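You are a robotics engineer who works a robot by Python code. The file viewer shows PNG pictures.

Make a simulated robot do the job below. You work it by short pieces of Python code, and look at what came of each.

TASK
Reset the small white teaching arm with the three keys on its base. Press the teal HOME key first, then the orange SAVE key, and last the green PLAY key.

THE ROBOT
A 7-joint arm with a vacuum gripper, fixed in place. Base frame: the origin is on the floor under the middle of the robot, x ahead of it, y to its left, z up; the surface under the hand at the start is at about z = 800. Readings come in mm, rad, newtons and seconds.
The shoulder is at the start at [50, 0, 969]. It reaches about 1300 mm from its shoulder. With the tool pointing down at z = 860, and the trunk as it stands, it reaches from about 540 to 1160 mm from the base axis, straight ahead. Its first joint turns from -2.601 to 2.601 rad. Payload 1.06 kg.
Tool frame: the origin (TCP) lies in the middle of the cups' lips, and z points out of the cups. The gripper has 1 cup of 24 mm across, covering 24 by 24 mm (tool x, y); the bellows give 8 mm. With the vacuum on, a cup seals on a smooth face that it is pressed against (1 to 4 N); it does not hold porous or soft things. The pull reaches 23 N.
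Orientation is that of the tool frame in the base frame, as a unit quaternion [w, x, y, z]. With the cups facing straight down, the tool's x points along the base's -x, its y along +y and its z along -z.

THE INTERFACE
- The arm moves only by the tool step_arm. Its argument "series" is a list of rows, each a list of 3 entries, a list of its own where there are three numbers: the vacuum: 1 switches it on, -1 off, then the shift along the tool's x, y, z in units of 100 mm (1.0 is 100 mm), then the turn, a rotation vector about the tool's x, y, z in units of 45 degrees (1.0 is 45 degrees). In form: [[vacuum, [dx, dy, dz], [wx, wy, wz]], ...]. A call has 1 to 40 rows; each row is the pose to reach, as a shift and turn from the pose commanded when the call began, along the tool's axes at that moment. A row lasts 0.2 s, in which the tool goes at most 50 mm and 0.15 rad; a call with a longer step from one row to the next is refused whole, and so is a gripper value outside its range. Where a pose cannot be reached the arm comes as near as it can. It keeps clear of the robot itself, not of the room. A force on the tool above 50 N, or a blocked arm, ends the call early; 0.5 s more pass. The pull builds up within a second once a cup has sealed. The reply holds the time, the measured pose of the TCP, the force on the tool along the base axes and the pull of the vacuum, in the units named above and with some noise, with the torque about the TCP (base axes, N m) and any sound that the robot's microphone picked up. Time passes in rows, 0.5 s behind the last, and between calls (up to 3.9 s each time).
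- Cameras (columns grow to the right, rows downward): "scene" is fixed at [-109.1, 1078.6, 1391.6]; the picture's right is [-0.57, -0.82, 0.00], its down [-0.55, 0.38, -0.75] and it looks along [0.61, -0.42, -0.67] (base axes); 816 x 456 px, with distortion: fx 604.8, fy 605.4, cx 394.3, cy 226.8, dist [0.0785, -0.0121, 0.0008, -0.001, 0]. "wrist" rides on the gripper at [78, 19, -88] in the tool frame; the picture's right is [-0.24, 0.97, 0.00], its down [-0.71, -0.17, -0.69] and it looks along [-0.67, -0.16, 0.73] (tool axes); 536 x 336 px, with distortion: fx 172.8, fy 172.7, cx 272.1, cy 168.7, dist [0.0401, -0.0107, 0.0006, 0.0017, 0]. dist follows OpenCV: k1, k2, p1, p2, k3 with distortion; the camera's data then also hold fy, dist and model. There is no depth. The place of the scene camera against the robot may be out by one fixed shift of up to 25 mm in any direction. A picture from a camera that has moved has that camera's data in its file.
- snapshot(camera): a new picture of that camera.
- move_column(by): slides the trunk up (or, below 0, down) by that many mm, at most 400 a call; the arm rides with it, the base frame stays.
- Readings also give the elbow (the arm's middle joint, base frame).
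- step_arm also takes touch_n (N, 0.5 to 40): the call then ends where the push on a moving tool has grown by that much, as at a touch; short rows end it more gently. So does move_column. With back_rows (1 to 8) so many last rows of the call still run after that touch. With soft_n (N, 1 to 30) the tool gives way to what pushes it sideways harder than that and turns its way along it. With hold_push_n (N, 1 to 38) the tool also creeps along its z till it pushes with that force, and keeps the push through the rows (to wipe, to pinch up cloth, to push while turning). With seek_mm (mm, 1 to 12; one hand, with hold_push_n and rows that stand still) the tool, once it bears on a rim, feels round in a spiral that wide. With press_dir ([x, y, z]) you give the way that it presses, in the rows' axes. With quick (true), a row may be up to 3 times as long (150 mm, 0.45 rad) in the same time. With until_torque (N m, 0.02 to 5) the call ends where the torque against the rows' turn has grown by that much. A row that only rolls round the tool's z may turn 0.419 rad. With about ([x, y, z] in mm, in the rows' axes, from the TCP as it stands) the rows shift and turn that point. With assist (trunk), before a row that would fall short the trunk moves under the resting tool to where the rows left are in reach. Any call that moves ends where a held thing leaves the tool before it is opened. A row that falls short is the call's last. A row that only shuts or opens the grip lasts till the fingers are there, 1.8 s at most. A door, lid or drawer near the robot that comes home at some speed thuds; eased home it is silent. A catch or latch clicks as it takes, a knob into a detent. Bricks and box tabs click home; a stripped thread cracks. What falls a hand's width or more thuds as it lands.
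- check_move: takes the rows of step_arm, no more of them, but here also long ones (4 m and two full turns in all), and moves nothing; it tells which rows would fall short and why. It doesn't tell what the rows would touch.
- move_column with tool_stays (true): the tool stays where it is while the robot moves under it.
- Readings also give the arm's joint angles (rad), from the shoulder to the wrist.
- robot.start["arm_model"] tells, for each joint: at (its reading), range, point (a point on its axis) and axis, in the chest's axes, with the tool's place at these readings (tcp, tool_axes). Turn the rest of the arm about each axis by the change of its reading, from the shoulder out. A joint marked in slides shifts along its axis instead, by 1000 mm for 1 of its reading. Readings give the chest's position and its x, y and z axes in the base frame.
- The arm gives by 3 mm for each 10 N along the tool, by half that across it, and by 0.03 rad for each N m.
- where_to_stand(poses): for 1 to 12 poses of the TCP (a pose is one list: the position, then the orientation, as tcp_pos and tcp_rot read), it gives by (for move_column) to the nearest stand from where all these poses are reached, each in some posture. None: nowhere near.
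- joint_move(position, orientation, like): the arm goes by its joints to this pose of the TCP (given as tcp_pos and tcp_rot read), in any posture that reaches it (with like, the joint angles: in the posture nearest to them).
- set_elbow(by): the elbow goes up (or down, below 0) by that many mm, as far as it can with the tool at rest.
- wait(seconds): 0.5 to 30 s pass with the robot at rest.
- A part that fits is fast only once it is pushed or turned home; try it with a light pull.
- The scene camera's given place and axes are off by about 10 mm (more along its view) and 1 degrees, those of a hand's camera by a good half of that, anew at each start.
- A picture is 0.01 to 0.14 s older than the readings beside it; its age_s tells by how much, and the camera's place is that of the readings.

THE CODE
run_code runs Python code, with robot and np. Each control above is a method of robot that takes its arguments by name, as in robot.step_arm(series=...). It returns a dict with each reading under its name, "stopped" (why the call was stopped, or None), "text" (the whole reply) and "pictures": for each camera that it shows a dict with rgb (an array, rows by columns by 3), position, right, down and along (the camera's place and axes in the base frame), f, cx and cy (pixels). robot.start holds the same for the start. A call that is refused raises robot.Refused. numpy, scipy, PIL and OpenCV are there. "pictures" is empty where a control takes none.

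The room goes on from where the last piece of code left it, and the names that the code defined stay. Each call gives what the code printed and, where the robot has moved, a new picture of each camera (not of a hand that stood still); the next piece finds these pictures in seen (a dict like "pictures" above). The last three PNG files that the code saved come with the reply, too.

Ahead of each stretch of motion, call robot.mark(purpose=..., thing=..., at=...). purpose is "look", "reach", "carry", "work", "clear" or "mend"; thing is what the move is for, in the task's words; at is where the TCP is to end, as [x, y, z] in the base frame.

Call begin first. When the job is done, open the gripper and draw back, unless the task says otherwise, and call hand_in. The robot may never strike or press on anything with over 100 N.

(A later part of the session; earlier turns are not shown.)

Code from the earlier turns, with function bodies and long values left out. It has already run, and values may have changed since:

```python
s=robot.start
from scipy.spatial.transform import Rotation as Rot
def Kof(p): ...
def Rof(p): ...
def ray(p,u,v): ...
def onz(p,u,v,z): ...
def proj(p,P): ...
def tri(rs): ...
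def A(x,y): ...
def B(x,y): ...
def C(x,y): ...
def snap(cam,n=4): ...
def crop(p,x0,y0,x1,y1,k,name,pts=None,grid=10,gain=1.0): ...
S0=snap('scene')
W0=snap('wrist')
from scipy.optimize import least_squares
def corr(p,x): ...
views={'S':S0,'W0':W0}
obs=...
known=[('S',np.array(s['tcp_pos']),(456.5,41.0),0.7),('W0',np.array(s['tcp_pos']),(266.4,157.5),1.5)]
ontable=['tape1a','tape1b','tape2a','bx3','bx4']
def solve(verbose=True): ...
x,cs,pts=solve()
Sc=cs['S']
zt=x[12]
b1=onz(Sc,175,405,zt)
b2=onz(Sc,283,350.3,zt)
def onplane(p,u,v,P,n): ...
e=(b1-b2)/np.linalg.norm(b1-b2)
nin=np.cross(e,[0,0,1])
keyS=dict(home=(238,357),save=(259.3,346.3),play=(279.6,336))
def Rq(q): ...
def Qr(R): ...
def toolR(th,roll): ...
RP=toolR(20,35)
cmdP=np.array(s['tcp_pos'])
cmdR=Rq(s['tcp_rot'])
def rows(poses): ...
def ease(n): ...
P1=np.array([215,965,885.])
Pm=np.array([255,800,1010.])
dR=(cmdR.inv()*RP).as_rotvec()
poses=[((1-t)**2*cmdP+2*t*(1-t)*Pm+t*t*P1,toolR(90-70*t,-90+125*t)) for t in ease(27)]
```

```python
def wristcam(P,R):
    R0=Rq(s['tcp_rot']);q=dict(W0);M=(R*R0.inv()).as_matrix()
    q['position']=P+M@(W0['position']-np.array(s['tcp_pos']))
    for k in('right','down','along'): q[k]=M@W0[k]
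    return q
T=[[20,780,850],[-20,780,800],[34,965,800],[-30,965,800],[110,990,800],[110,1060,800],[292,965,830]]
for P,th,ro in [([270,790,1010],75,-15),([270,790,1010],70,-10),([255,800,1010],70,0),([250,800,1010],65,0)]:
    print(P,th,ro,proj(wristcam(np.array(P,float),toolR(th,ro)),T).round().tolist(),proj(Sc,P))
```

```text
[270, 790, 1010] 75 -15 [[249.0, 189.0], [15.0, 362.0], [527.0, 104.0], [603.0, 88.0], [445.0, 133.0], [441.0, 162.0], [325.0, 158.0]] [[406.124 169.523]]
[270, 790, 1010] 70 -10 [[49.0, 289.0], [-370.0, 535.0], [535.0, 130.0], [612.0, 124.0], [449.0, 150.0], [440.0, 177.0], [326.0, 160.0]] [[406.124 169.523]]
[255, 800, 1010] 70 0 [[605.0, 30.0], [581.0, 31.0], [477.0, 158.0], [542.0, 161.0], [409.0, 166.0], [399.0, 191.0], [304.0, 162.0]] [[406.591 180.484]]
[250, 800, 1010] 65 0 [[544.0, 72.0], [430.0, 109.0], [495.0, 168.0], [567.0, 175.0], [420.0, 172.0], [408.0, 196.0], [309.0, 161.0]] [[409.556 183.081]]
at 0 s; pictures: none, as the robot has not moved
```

```python
def go(poses,**kw):
    global cmdP,cmdR
    r=robot.step_arm(series=rows(poses),**kw);print(r['text'])
    if r['stopped'] is None: cmdP,cmdR=np.array(poses[-1][0],float),poses[-1][1]
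    else: cmdP=np.array(r['tcp_pos'],float)
    return r
Pa=np.array([245,815,1005.])
def ease(n,a=0.4):
    t=np.arange(1,n+1)/n; return t-a*np.sin(2*np.pi*t)/(2*np.pi)
poses=[(cmdP+(Pa-cmdP)*t,toolR(90-20*t,-90+110*t)) for t in ease(19)]
print(max((a[1].inv()*b[1]).magnitude() for a,b in zip(poses,poses[1:])))
c=robot.check_move(series=rows(poses))['text'];print(c)
if 'every row' in c:
    robot.mark(purpose='reach',thing='teal HOME key',at=[280,989,832])
    r1=go(poses)
    S1=snap('scene');W1=snap('wrist')
    crop(W1,0,0,536,336,3,'a.png',grid=50)
```

```text
0.14359200157037266
every row is in reach
clock: 4.3
tcp_pos: [245.2, 814.3, 1004.8]
tcp_rot: [-0.101, 0.807, -0.564, 0.141]
wrist_force: [-0.7, -0.5, -0.2]
ft_torque: [0.02, 0.01, 0.01]
pull: 0.1
joint angles: [-1.414, 1.829, 0.178, 0.194, -0.349, -1.758, -0.588]
elbow: [161.2, 719.0, 1159.9]
joints allow a turn about the tool's z of: [3.491, -2.269]
trunk travel left (down, up): [-464.0, 246.0]
chest position: [-0.9, 0.9, 968.8]
chest axes: [[1.0, 0.0, 0.0], [0.0, 1.0, -0.0002], [0.0, 0.0002, 1.0]]
at 4 s; pictures: scene, wrist, a.png
```

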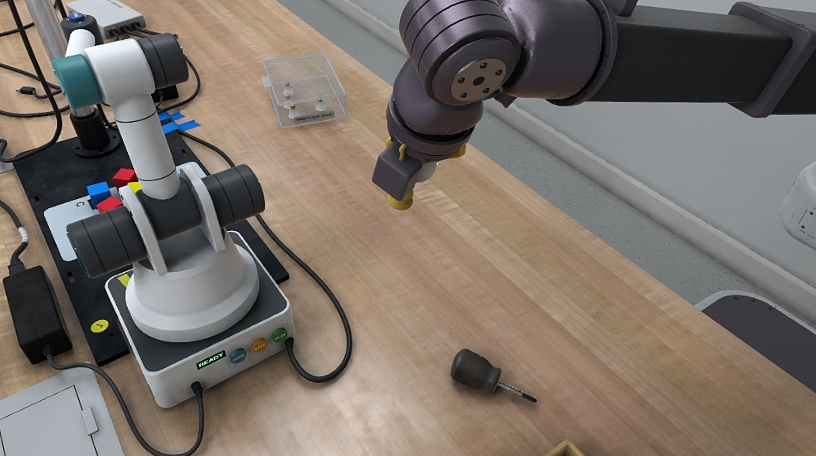

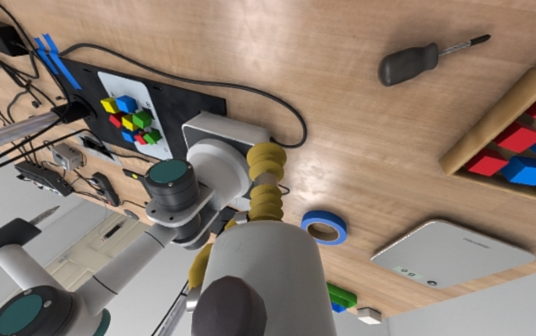

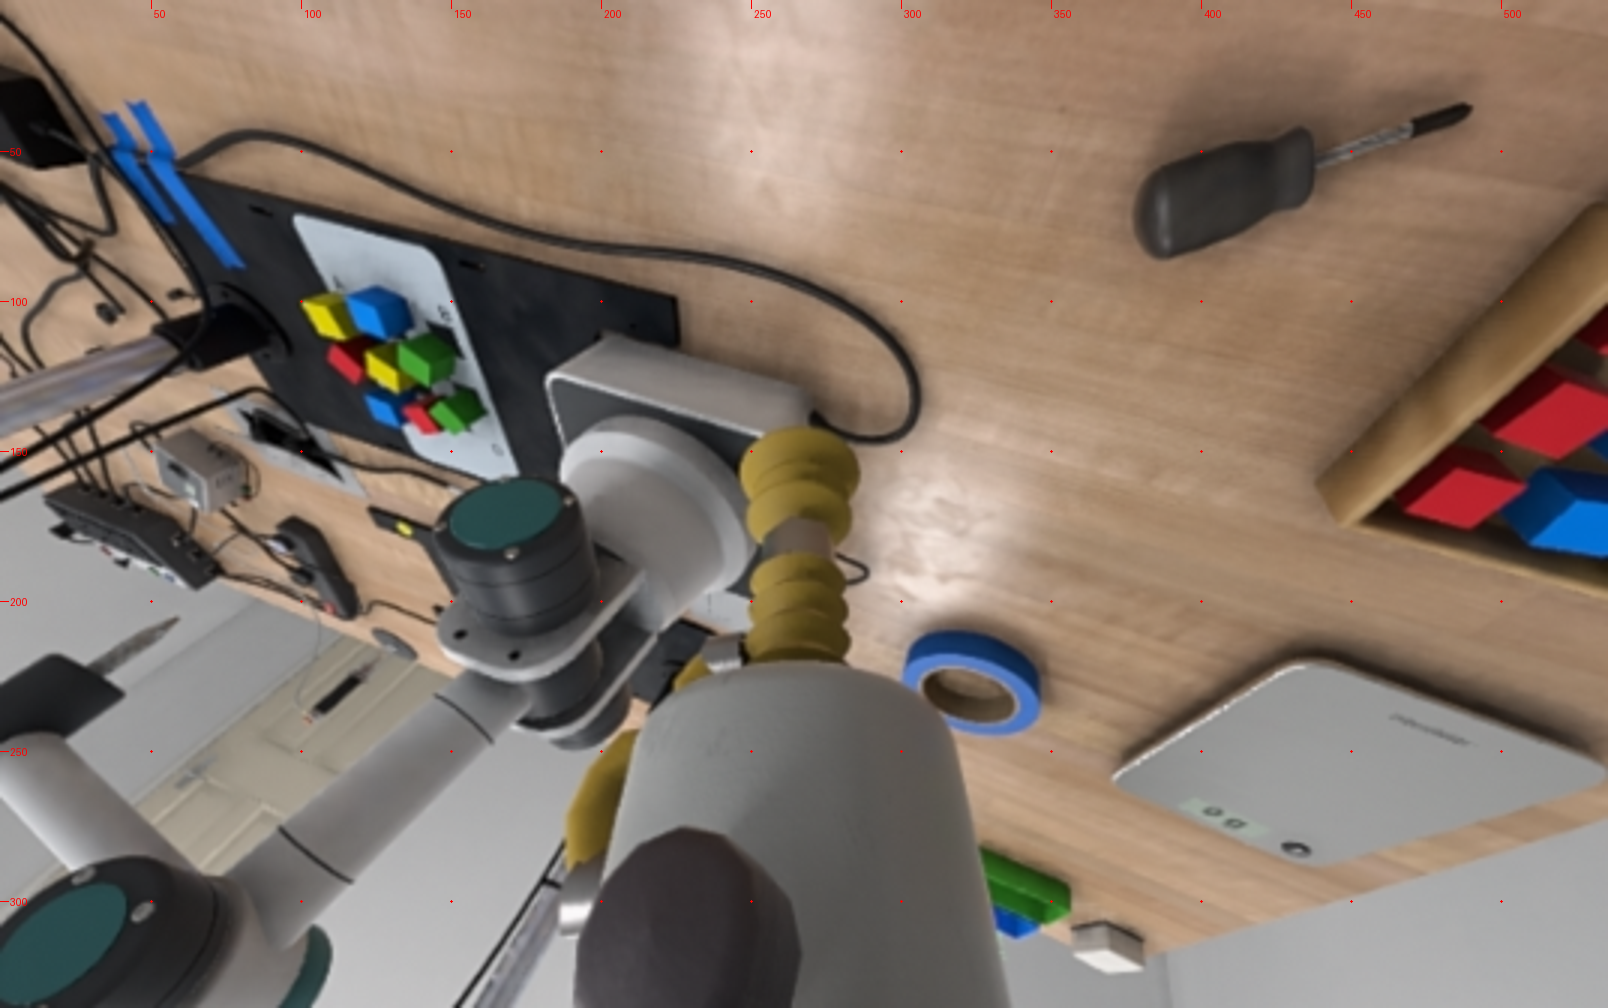

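```python
R1=Rq(r1['tcp_rot']);T1=np.array(r1['tcp_pos'])
def circ(P,R,r,z,n=24): return [P+R.apply([r*np.cos(a),r*np.sin(a),z]) for a in np.arange(n)*2*np.pi/n]
pp=circ(T1,R1,12.5,0)+circ(T1,R1,40,-110,40)+[T1+R1.apply([0,0,-z]) for z in range(0,200,20)]+[T1+R1.apply([-xx,0,-80]) for xx in range(0,100,10)]+[T1+R1.apply([78,19,-88])]
crop(S1,350,0,650,220,5,'a.png',pts=proj(Sc,pp),gain=1.4)
crop(W1,356,10,536,200,6,'b.png')
crop(S1,430,330,610,456,7,'c.png')
```

```text
at 4 s; pictures: a.png, b.png, c.png
```

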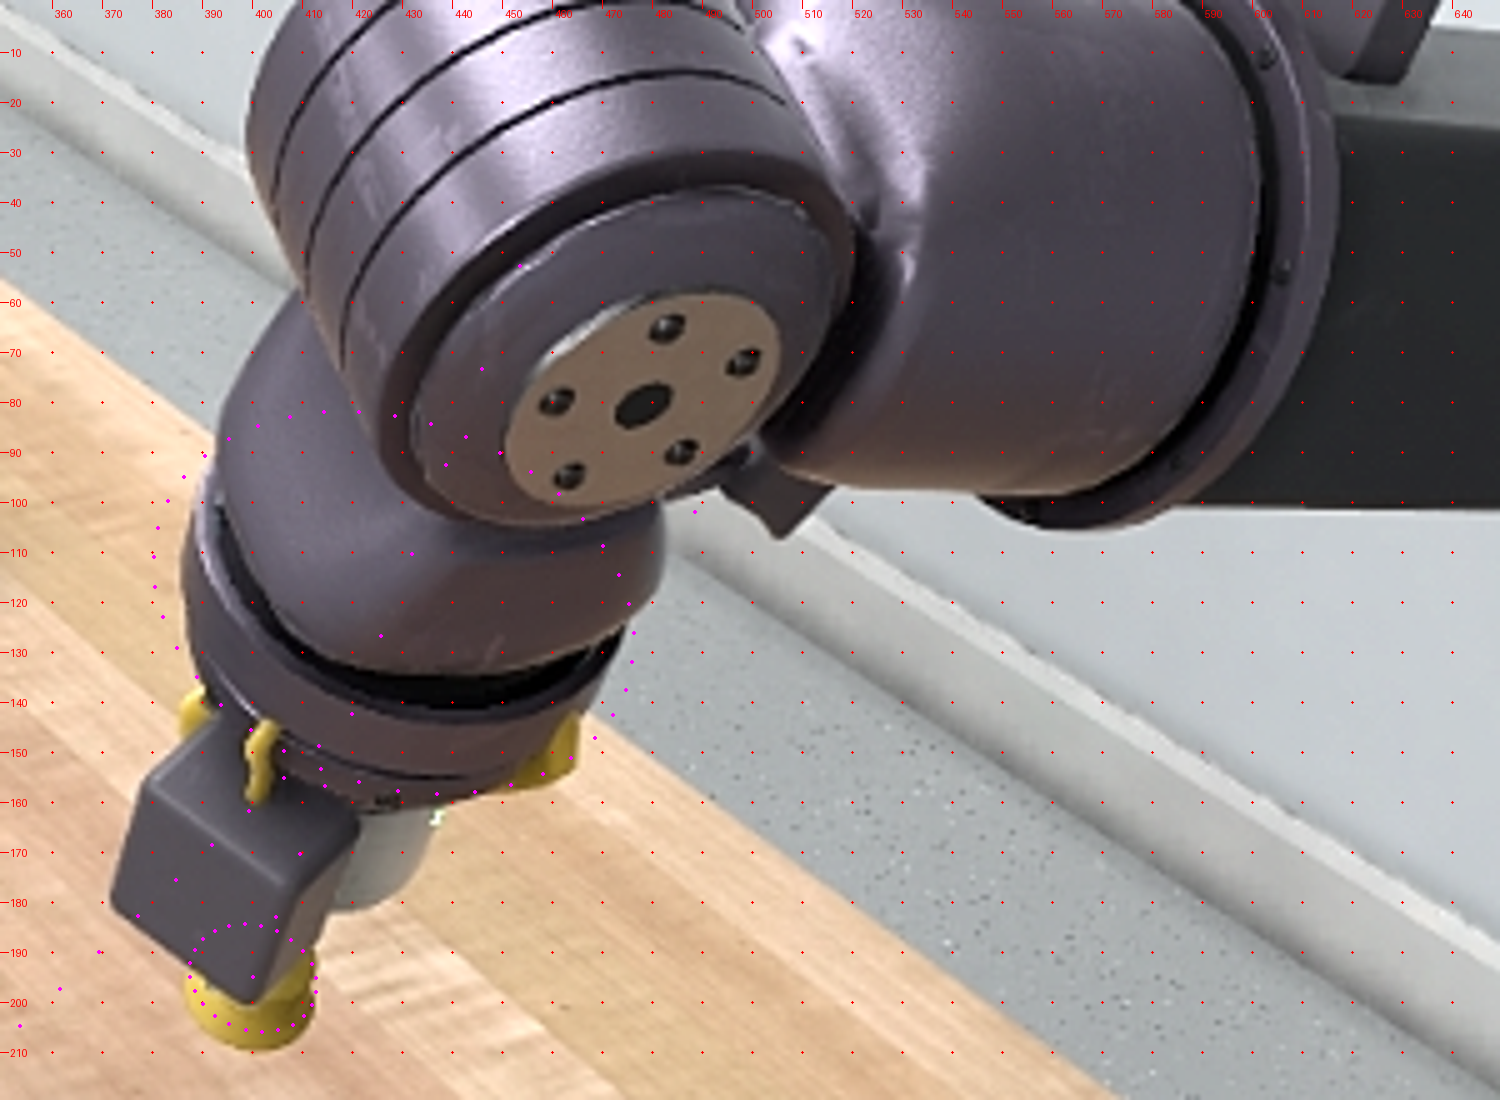

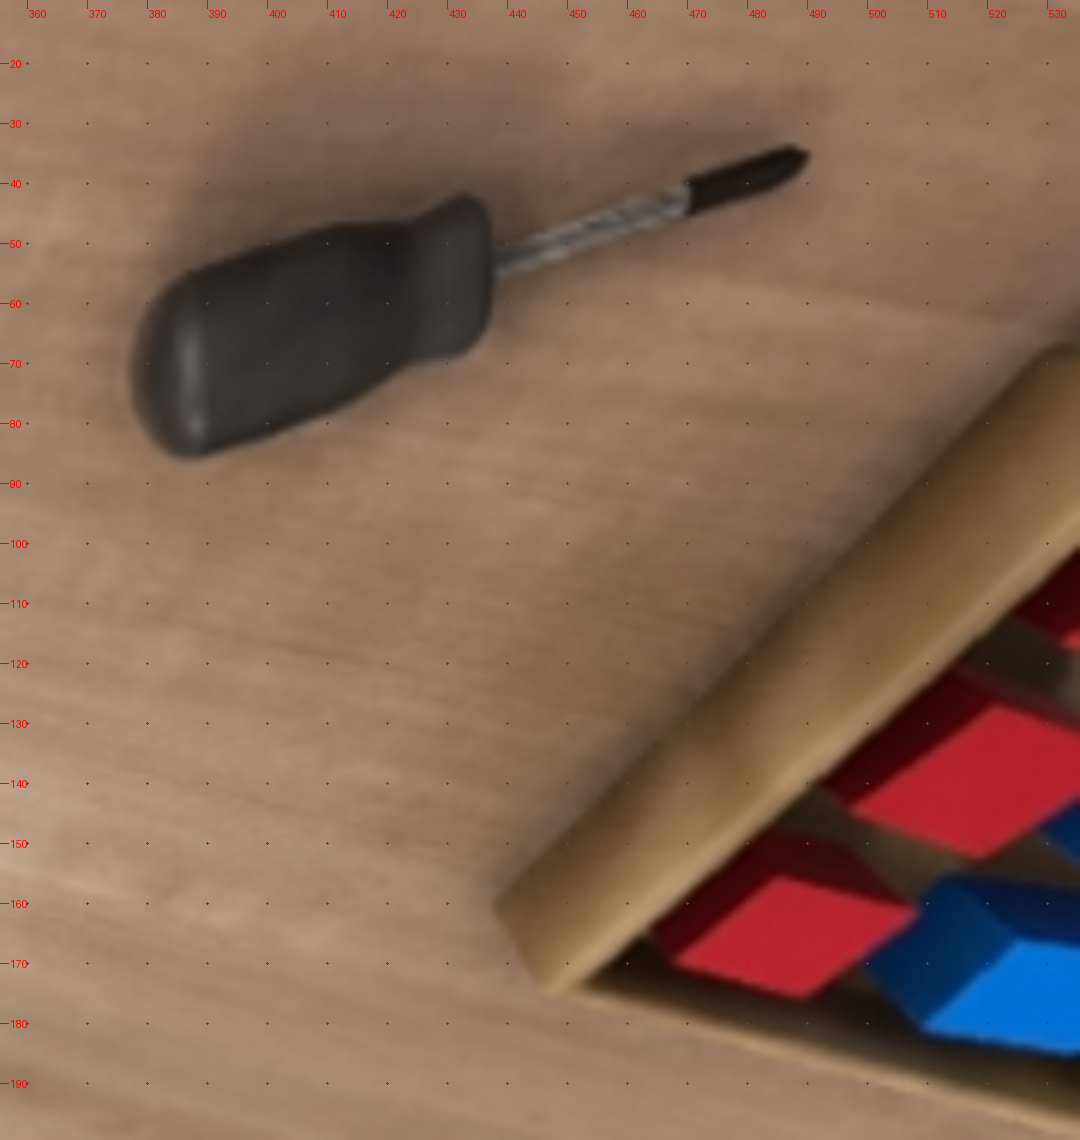

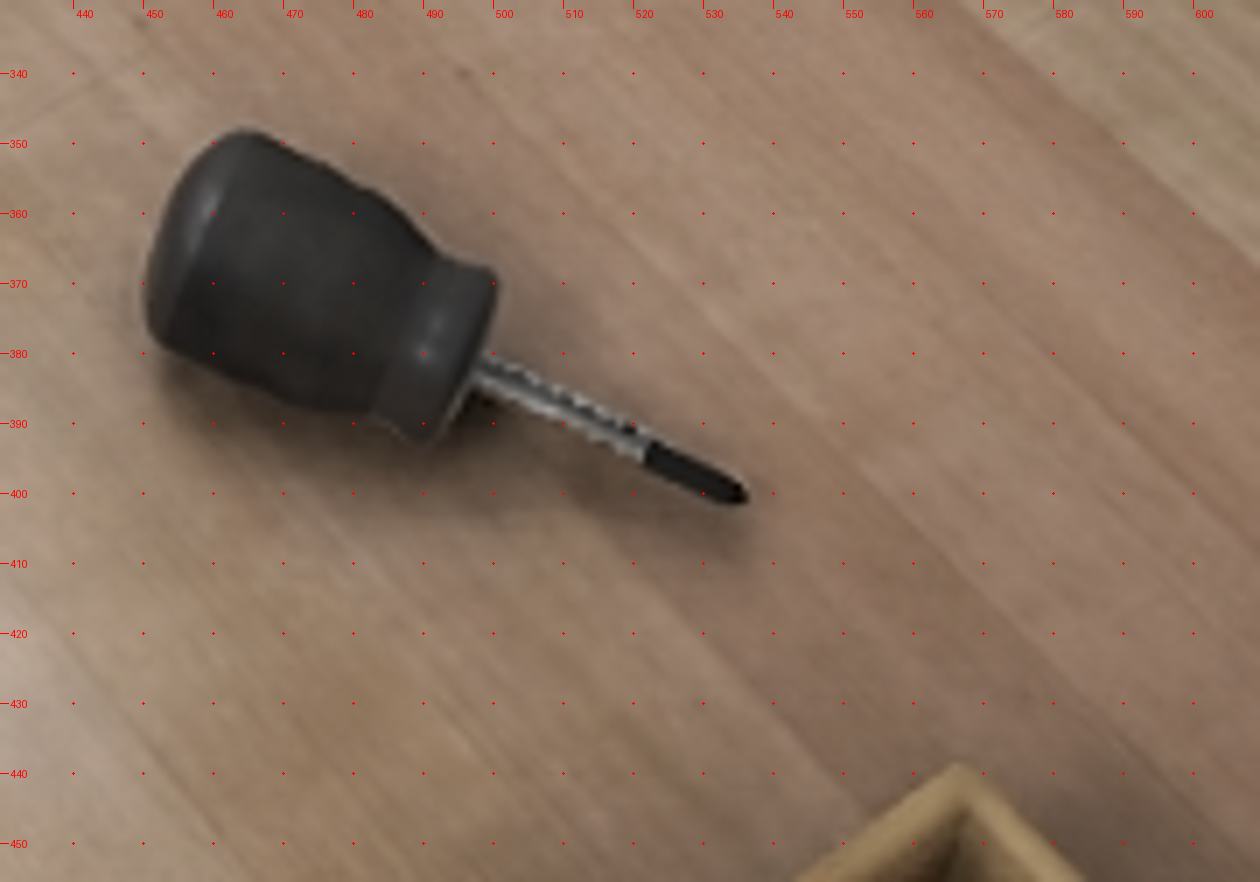

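```python
crop(W1,20,20,200,170,7,'a.png')
crop(W1,170,70,360,260,6,'b.png')
```

```text
at 4 s; pictures: a.png, b.png
```

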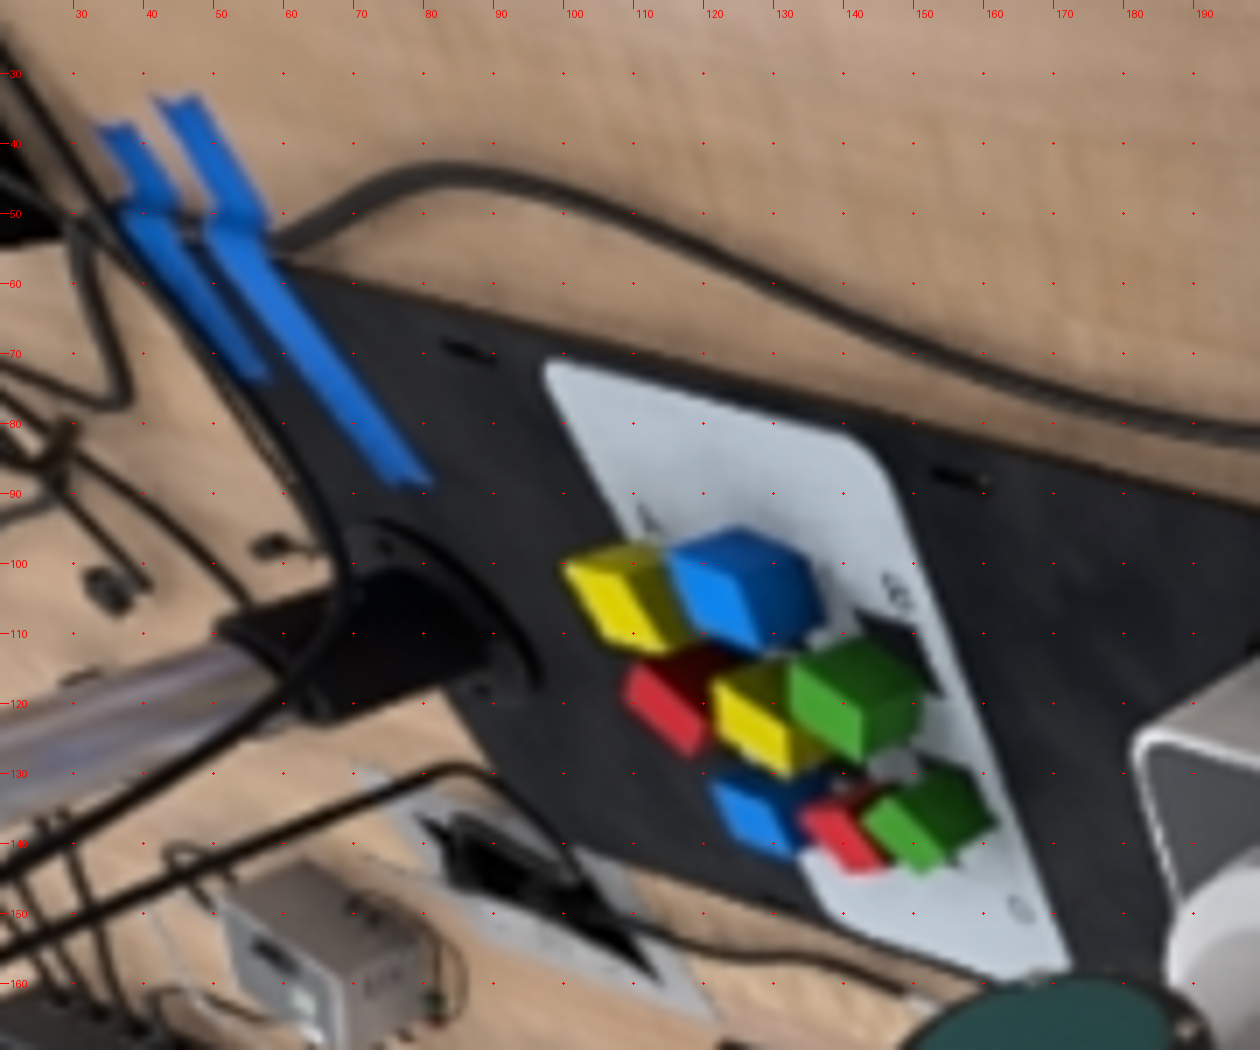

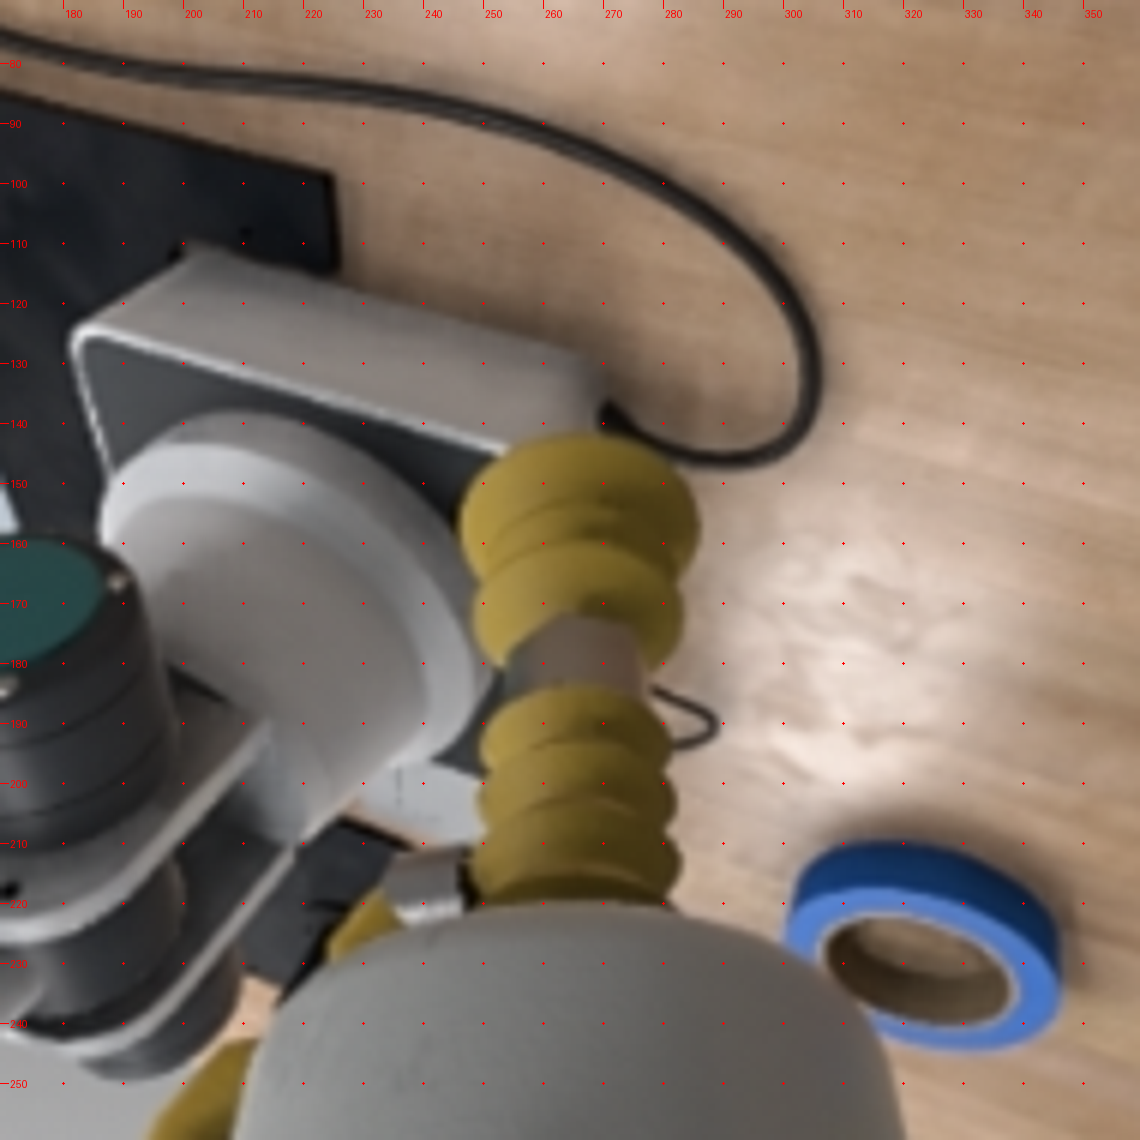

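```python
views['W1']=W1
for n,uv in dict(tape1a=(47.7,32.7),tape1b=(41,33),tape2a=(38,37),plate=(224.8,98.8),blue=(127,136.3),red=(114.7,120.7),matA=(98,71.3),matC=(138.5,150.5),basetop=(183,125)).items(): obs[n]['W1']=uv
obs['sdtip']={'S':(536.5,400.8),'W1':(490.3,35.3)}
obs['sdmid']={'S':(522,394.3),'W1':(470,42.3)}
obs['knot']={'S':(495.7,340),'W1':C(1062,108)};ontable.append('knot')
obs['plug']={'S':(289.5,340),'W1':(270.3,137.8)}
known.append(('S',T1,(399.8,198.7),0.7))
x,cs,pts=solve()
Sc=cs['S'];zt=x[12]
b1=onz(Sc,175,405,zt);b2=onz(Sc,283,350.3,zt);print(b1,b2)
e=(b1-b2)/np.linalg.norm(b1-b2);nin=np.cross(e,[0,0,1]);print(nin)
for k,uv in keyS.items(): print(k,onplane(Sc,*uv,b1-nin*4,nin))
w=cs['W1']
tb=onz(w,320,209.7,zt);print('tape near bottom',tb,'top',[onz(w,320,217.5,zt+h) for h in (15,20,25,30)],'centre',onz(w,323,231,zt+24),onz(w,300,227,zt+24),onz(w,346,235,zt+24))
print('scale',[onz(w,*C(*p),zt+18) for p in [(1310,660),(1115,777),(1605,770),(1320,865)]])
print('tray bottom',onz(w,438,160,zt),onz(w,530,67,zt),[onz(w,447,175,zt+h) for h in (20,30,40)],[onz(Sc,567,439,zt+h) for h in (20,30,40)])
print('cable',[onz(w,*p,zt+3) for p in [(305,132),(295,145),(288,190)]])
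# hand geometry
for nm,uv in dict(a=(379,155),b=(406,177),c=(372,180),d=(400,200)).items():
    print(nm,[R1.inv().apply(onplane(Sc,*uv,T1+R1.apply([xx,0,0]),R1.apply([1,0,0]))-T1) for xx in (-35,-45,-55)])
Wc=T1+R1.apply([0,0,-193]);fa=Wc-np.array([49,1,969]);fa/=np.linalg.norm(fa);ax=np.cross(fa,R1.apply([0,0,1]));ax/=np.linalg.norm(ax)
print(ax,[ (d,proj(Sc,Wc+d*ax)) for d in (30,40,50,60)], 'mm/px',(Wc-Sc['position'])@Sc['along']/605)
```

```text
cost 177.04496068566408 
 [ 16.431  16.72   10.296  -0.006  -0.01   -0.004   3.848   5.359  10.123   0.003   0.002   0.022 793.432] 
 [2.903 1.662 3.566 0.002 0.004 0.003 0.839 0.951 1.017 0.003 0.003 0.004 3.031]
tape1a [817.24  839.822 793.839] [6.608 2.253 3.09 ] [array([ 0.1, -0.1]), array([-0.2, -0.2]), array([-0.1,  0.2])]
tape1b [840.157 842.933 794.197] [6.938 2.342 3.122] [array([-0.1, -0. ]), array([-0.6, -0.2]), array([0. , 0.2])]
tape2a [859.549 852.275 793.996] [7.181 2.434 3.11 ] [array([-0. , -0.3]), array([-0.2, -0.1]), array([0.2, 0.1])]
plate [401.511 879.641 801.822] [1.659 1.438 2.116] [array([0.7, 1.2]), array([0.9, 0.3]), array([-1.3, -0.6])]
n1 [748.668 641.881 812.311] [7.686 2.74  4.698] [array([-0.1, -0.2]), array([-0.2, -0.4])]
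n2 [749.641 694.962 815.603] [6.823 2.255 4.013] [array([0.1, 0.2]), array([0.1, 0.4])]
n3 [786.981 685.73  814.315] [7.671 2.486 4.293] [array([0., 0.]), array([0., 0.])]
n4 [832.186 664.792 812.439] [8.988 2.903 4.787] [array([-0. , -0.1]), array([-0. , -0.1])]
bx1 [884.707 682.78  841.663] [9.402 2.953 4.32 ] [array([-0.1, -0.2]), array([-0.1, -0.4])]
bx2 [729.829 728.694 839.886] [5.838 1.983 3.273] [array([0., 0.]), array([0., 0.])]
bx3 [730.775 728.416 794.183] [5.607 1.955 3.139] [array([0.1, 0.5]), array([-0.1,  0.7])]
bx4 [697.912 618.686 793.928] [5.207 2.144 3.21 ] [array([0.2, 0.3]), array([0.3, 0.5])]
bx5 [859.104 569.03  835.361] [11.815  4.611  6.023] [array([0. , 0.1]), array([0. , 0.2])]
blue [ 682.118 1033.248  828.437] [4.402 2.76  1.973] [array([0.1, 0.3]), array([0.3, 0.5]), array([ 0. , -0.4])]
red [692.38  992.172 830.877] [4.418 2.546 2.015] [array([-0., -0.]), array([-0.1, -0.2]), array([-0.1,  0.1])]
matC [ 705.113 1105.585  805.881] [4.938 3.34  2.171] [array([-0.1, -0.6]), array([-0.3, -0.3]), array([0.7, 0.3])]
matD [ 586.619 1105.753  805.264] [3.826 3.034 2.024] [array([0.2, 0.4]), array([0.3, 0.7])]
matA [704.63  891.56  803.765] [4.787 2.104 2.616] [array([-0.,  0.]), array([-0.2, -0.3]), array([-0.2,  0.2])]
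slot [ 736.723 1108.396  804.997] [5.359 3.438 2.245] [array([0., 0.]), array([0. , 0.1])]
basetop [453.468 920.26  861.212] [1.999 1.624 1.576] [array([-0.9, -1. ]), array([-0.5, -1.2]), array([ 0.2, -0.3])]
sdtip [ 87.895 748.183 807.626] [1.173 1.219 1.983] [array([ 0.1, -0. ]), array([-0.,  0.])]
sdmid [100.879 755.7   809.416] [1.119 1.183 1.976] [array([ 0.8, -0.1]), array([-0.4,  0.2])]
knot [206.568 763.469 793.186] [3.212 1.316 3.14 ] [array([-42.2,  -0.7]), array([ 5. , -0.1])]
plug [299.461 928.483 813.593] [1.381 1.533 2.038] [array([0.1, 0.1]), array([-0.2,  0.1])]
S [0.259 0.015]
W0 [-0.385  0.316]
S [-0.028  0.38 ]
[ 307.499 1061.226  793.432] [305.851 936.304 793.432]
[ 1.    -0.013  0.   ]
home [302.521 987.109 824.705]
save [302.195 962.425 825.019]
play [301.874 938.065 825.512]
tape near bottom [ 151.716 1113.308  793.432] top [array([ 146.68 , 1124.347,  808.432]), array([ 148.013, 1117.521,  813.432]), array([ 149.346, 1110.695,  818.432]), array([ 150.679, 1103.868,  823.432])] centre [ 126.422 1163.591  817.432] [ 184.325 1184.148  817.432] [  74.578 1144.922  817.432]
scale [array([ -35.027, 1007.227,  811.432]), array([ -18.736, 1217.984,  811.432]), array([-196.198, 1021.217,  811.432]), array([-189.539, 1233.77 ,  811.432])]
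tray bottom [ 28.072 899.214 793.432] [ 27.919 768.521 793.432] [array([ 15.717, 909.146, 813.432]), array([ 23.23 , 903.127, 823.432]), array([ 30.742, 897.108, 833.432])] [array([ 38.975, 756.56 , 813.432]), array([ 36.107, 762.116, 823.432]), array([ 33.239, 767.673, 833.432])]
cable [array([239.034, 907.239, 796.432]), array([251.514, 940.55 , 796.432]), array([ 243.012, 1076.098,  796.432])]
a [array([-35.   , -16.715, -85.258]), array([-45.   , -11.882, -99.02 ]), array([ -55.   ,   -7.049, -112.782])]
b [array([-35.   ,  11.737, -83.171]), array([-45.   ,  15.552, -97.008]), array([ -55.   ,   19.366, -110.844])]
c [array([-35.   , -16.76 , -49.988]), array([-45.   , -11.925, -65.013]), array([-55.   ,  -7.091, -80.038])]
d [array([-35.   ,  13.648, -51.389]), array([-45.   ,  17.394, -66.364]), array([-55.   ,  21.14 , -81.339])]
[-0.914  0.235 -0.331] [(30, array([[472.491,  76.171]])), (40, array([[478.205,  87.46 ]])), (50, array([[484.047,  98.981]])), (60, array([[490.021, 110.744]]))] mm/px 0.6853942809046645
at 4 s; pictures: none, as the robot has not moved
```

```python
del obs['knot'];ontable.remove('knot')
x,cs,pts=solve(False);print(x[:13],pts['plug'])
Sc=cs['S'];zt=x[12]
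b1=onz(Sc,175,405,zt);b2=onz(Sc,283,350.3,zt);print(b1,b2)
e=(b1-b2)/np.linalg.norm(b1-b2);nin=np.cross(e,[0,0,1]);print(nin)
K={k:onplane(Sc,*uv,pts['plug']-nin*4,nin) for k,uv in keyS.items()};print(K)
RP=toolR(18,30)
Pb=K['home']+[0,0,-3]-RP.apply([0,0,32]);print(Pb)
Pm=np.array([225,965,890.])
poses=[((1-t)**2*cmdP+2*t*(1-t)*Pm+t*t*Pb,toolR(70-52*t,20+10*t)) for t in ease(15,0.7)]
c=robot.check_move(series=rows(poses))['text'];print(c)
if 'every row' in c and np.linalg.norm(Pb-[263,989,837])<8:
    robot.mark(purpose='reach',thing='teal HOME key',at=Pb.round(1).tolist())
    r2=go(poses)
    S2=snap('scene');W2=snap('wrist')
    crop(W2,190,40,370,200,7,'a.png',gain=1.2)
    crop(S2,170,300,350,440,8,'b.png',gain=1.2)
```

```text
[ 11.781  18.006   9.322  -0.005  -0.002  -0.007   3.074   5.543  11.127   0.008   0.009   0.015 800.258] [298.581 927.395 812.39 ]
[ 300.234 1060.198  800.258] [298.856 936.934 800.258]
[ 1.    -0.011  0.   ]
{'home': array([295.252, 987.43 , 831.547]), 'save': array([294.98 , 963.08 , 831.866]), 'play': array([294.711, 939.037, 832.363])}
[264.818 987.43  838.435]
every row is in reach
clock: 7.7
tcp_pos: [262.0, 987.7, 837.4]
tcp_rot: [-0.292, 0.701, -0.404, 0.51]
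wrist_force: [-1.1, -0.5, 0.2]
ft_torque: [-0.01, -0.02, 0.02]
pull: 0.1
joint angles: [-1.541, 1.499, 0.248, 0.264, -1.258, -1.524, -0.466]
elbow: [76.8, 889.6, 904.4]
joints allow a turn about the tool's z of: [3.316, -2.443]
trunk travel left (down, up): [-464.0, 246.0]
chest position: [-0.9, 1.0, 968.8]
chest axes: [[1.0, 0.0, 0.0], [0.0, 1.0, -0.0004], [0.0, 0.0004, 1.0]]
at 8 s; pictures: scene, wrist, a.png, b.png
```

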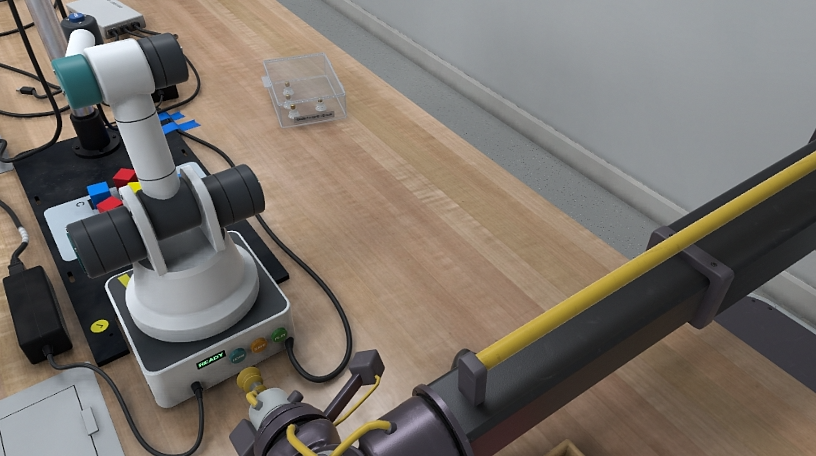

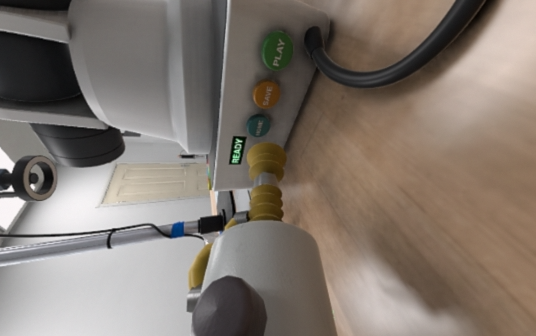

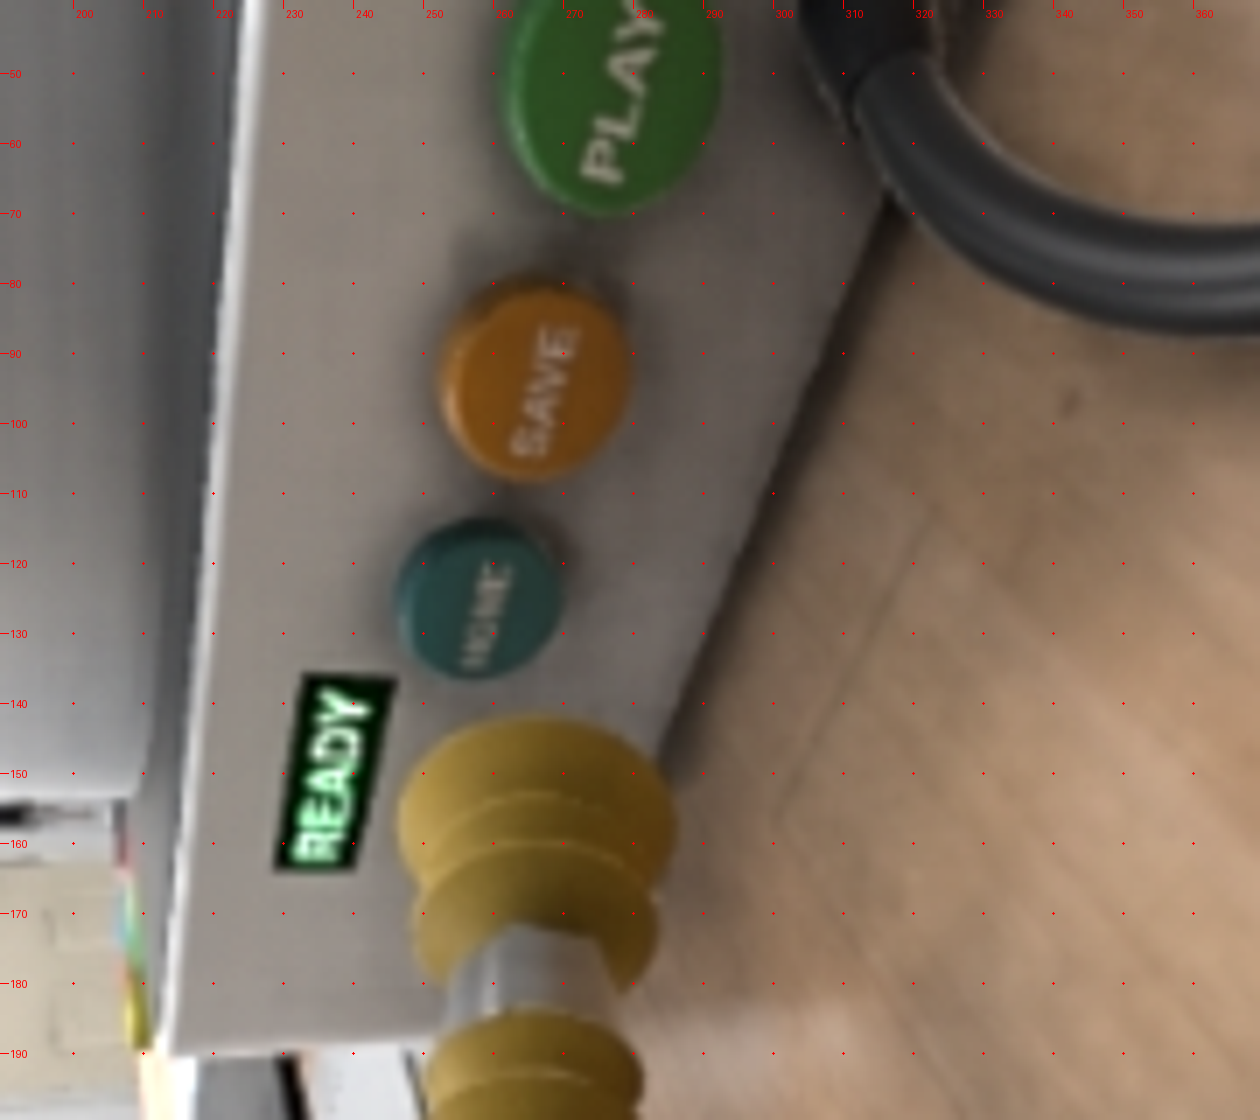

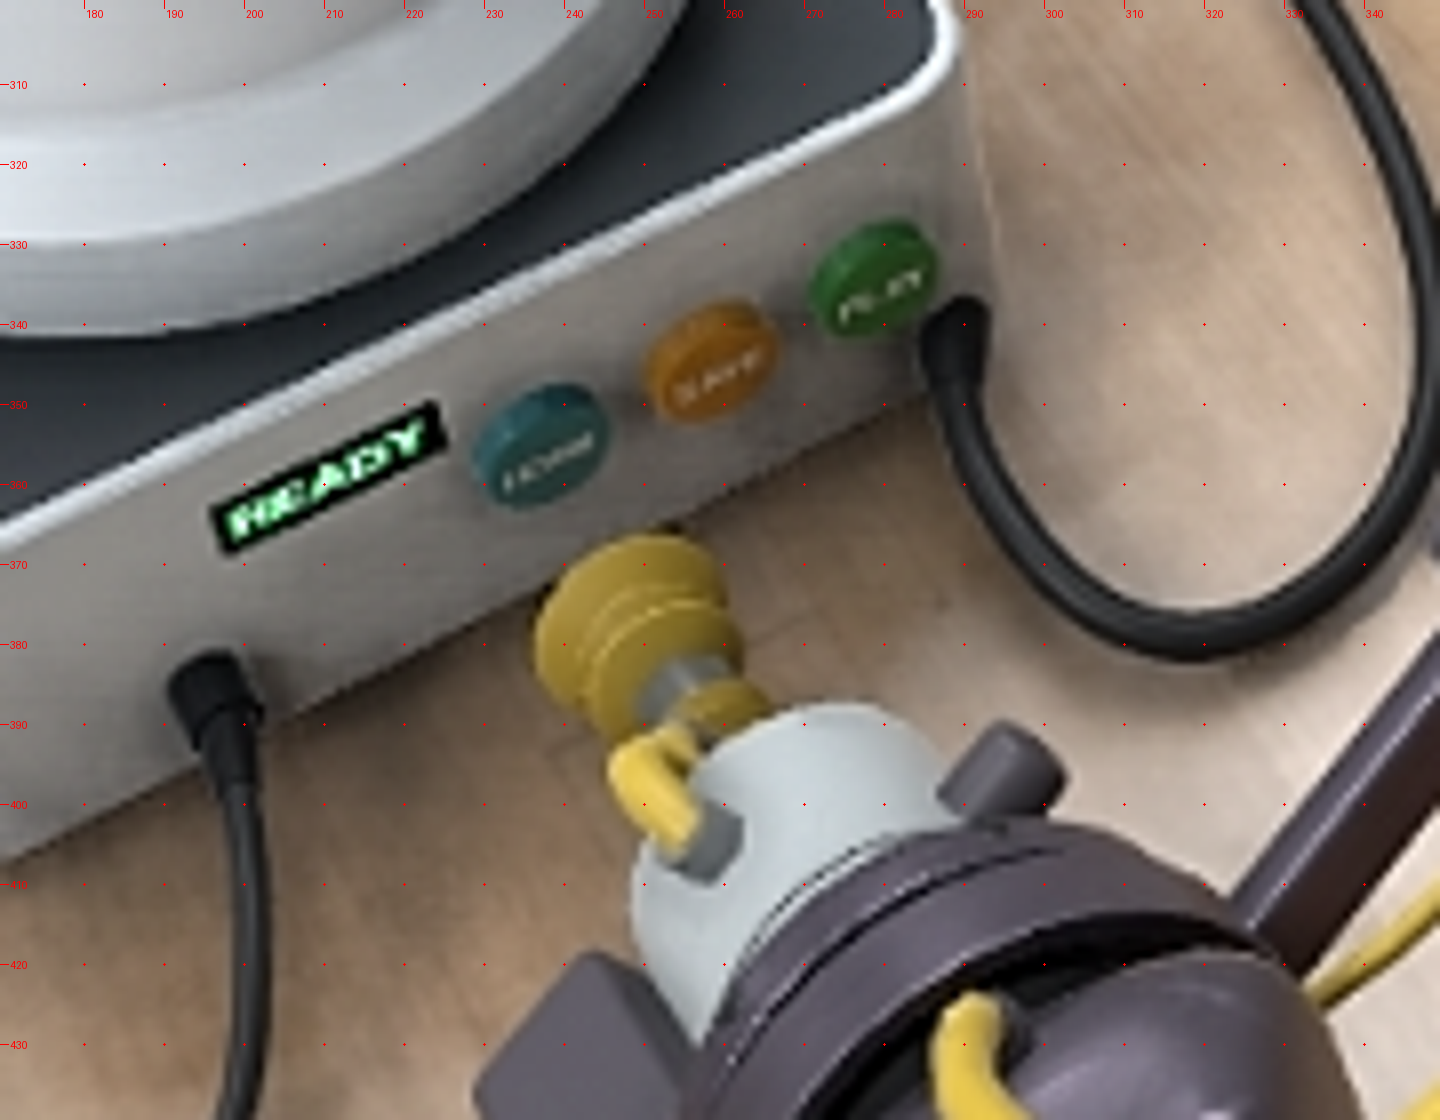

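```python
rr=robot.snapshot(camera='wrist');print(rr['text'])
S2=snap('scene');W2=snap('wrist');print(W2['position'],wristcam(Pb,RP)['position'])
T2=np.array(rr.get('tcp_pos',r2['tcp_pos']));R2=Rq(rr.get('tcp_rot',r2['tcp_rot']))
print((RP.inv()*R2).as_rotvec())
crop(W2,215,15,355,175,7,'a.png',gain=1.2,pts=proj(corr(W2,x[6:12]),circ(T2,R2,12.5,0)))
crop(S2,190,320,300,400,12,'b.png',gain=1.2,pts=proj(Sc,circ(T2,R2,12.5,0)));print(proj(Sc,T2))
```

```text
taken
[185.6 910.1 886.7] [188.342 910.626 887.515]
[-0.002  0.002 -0.004]
[[249.936 375.969]]
at 8 s; pictures: a.png, b.png
```

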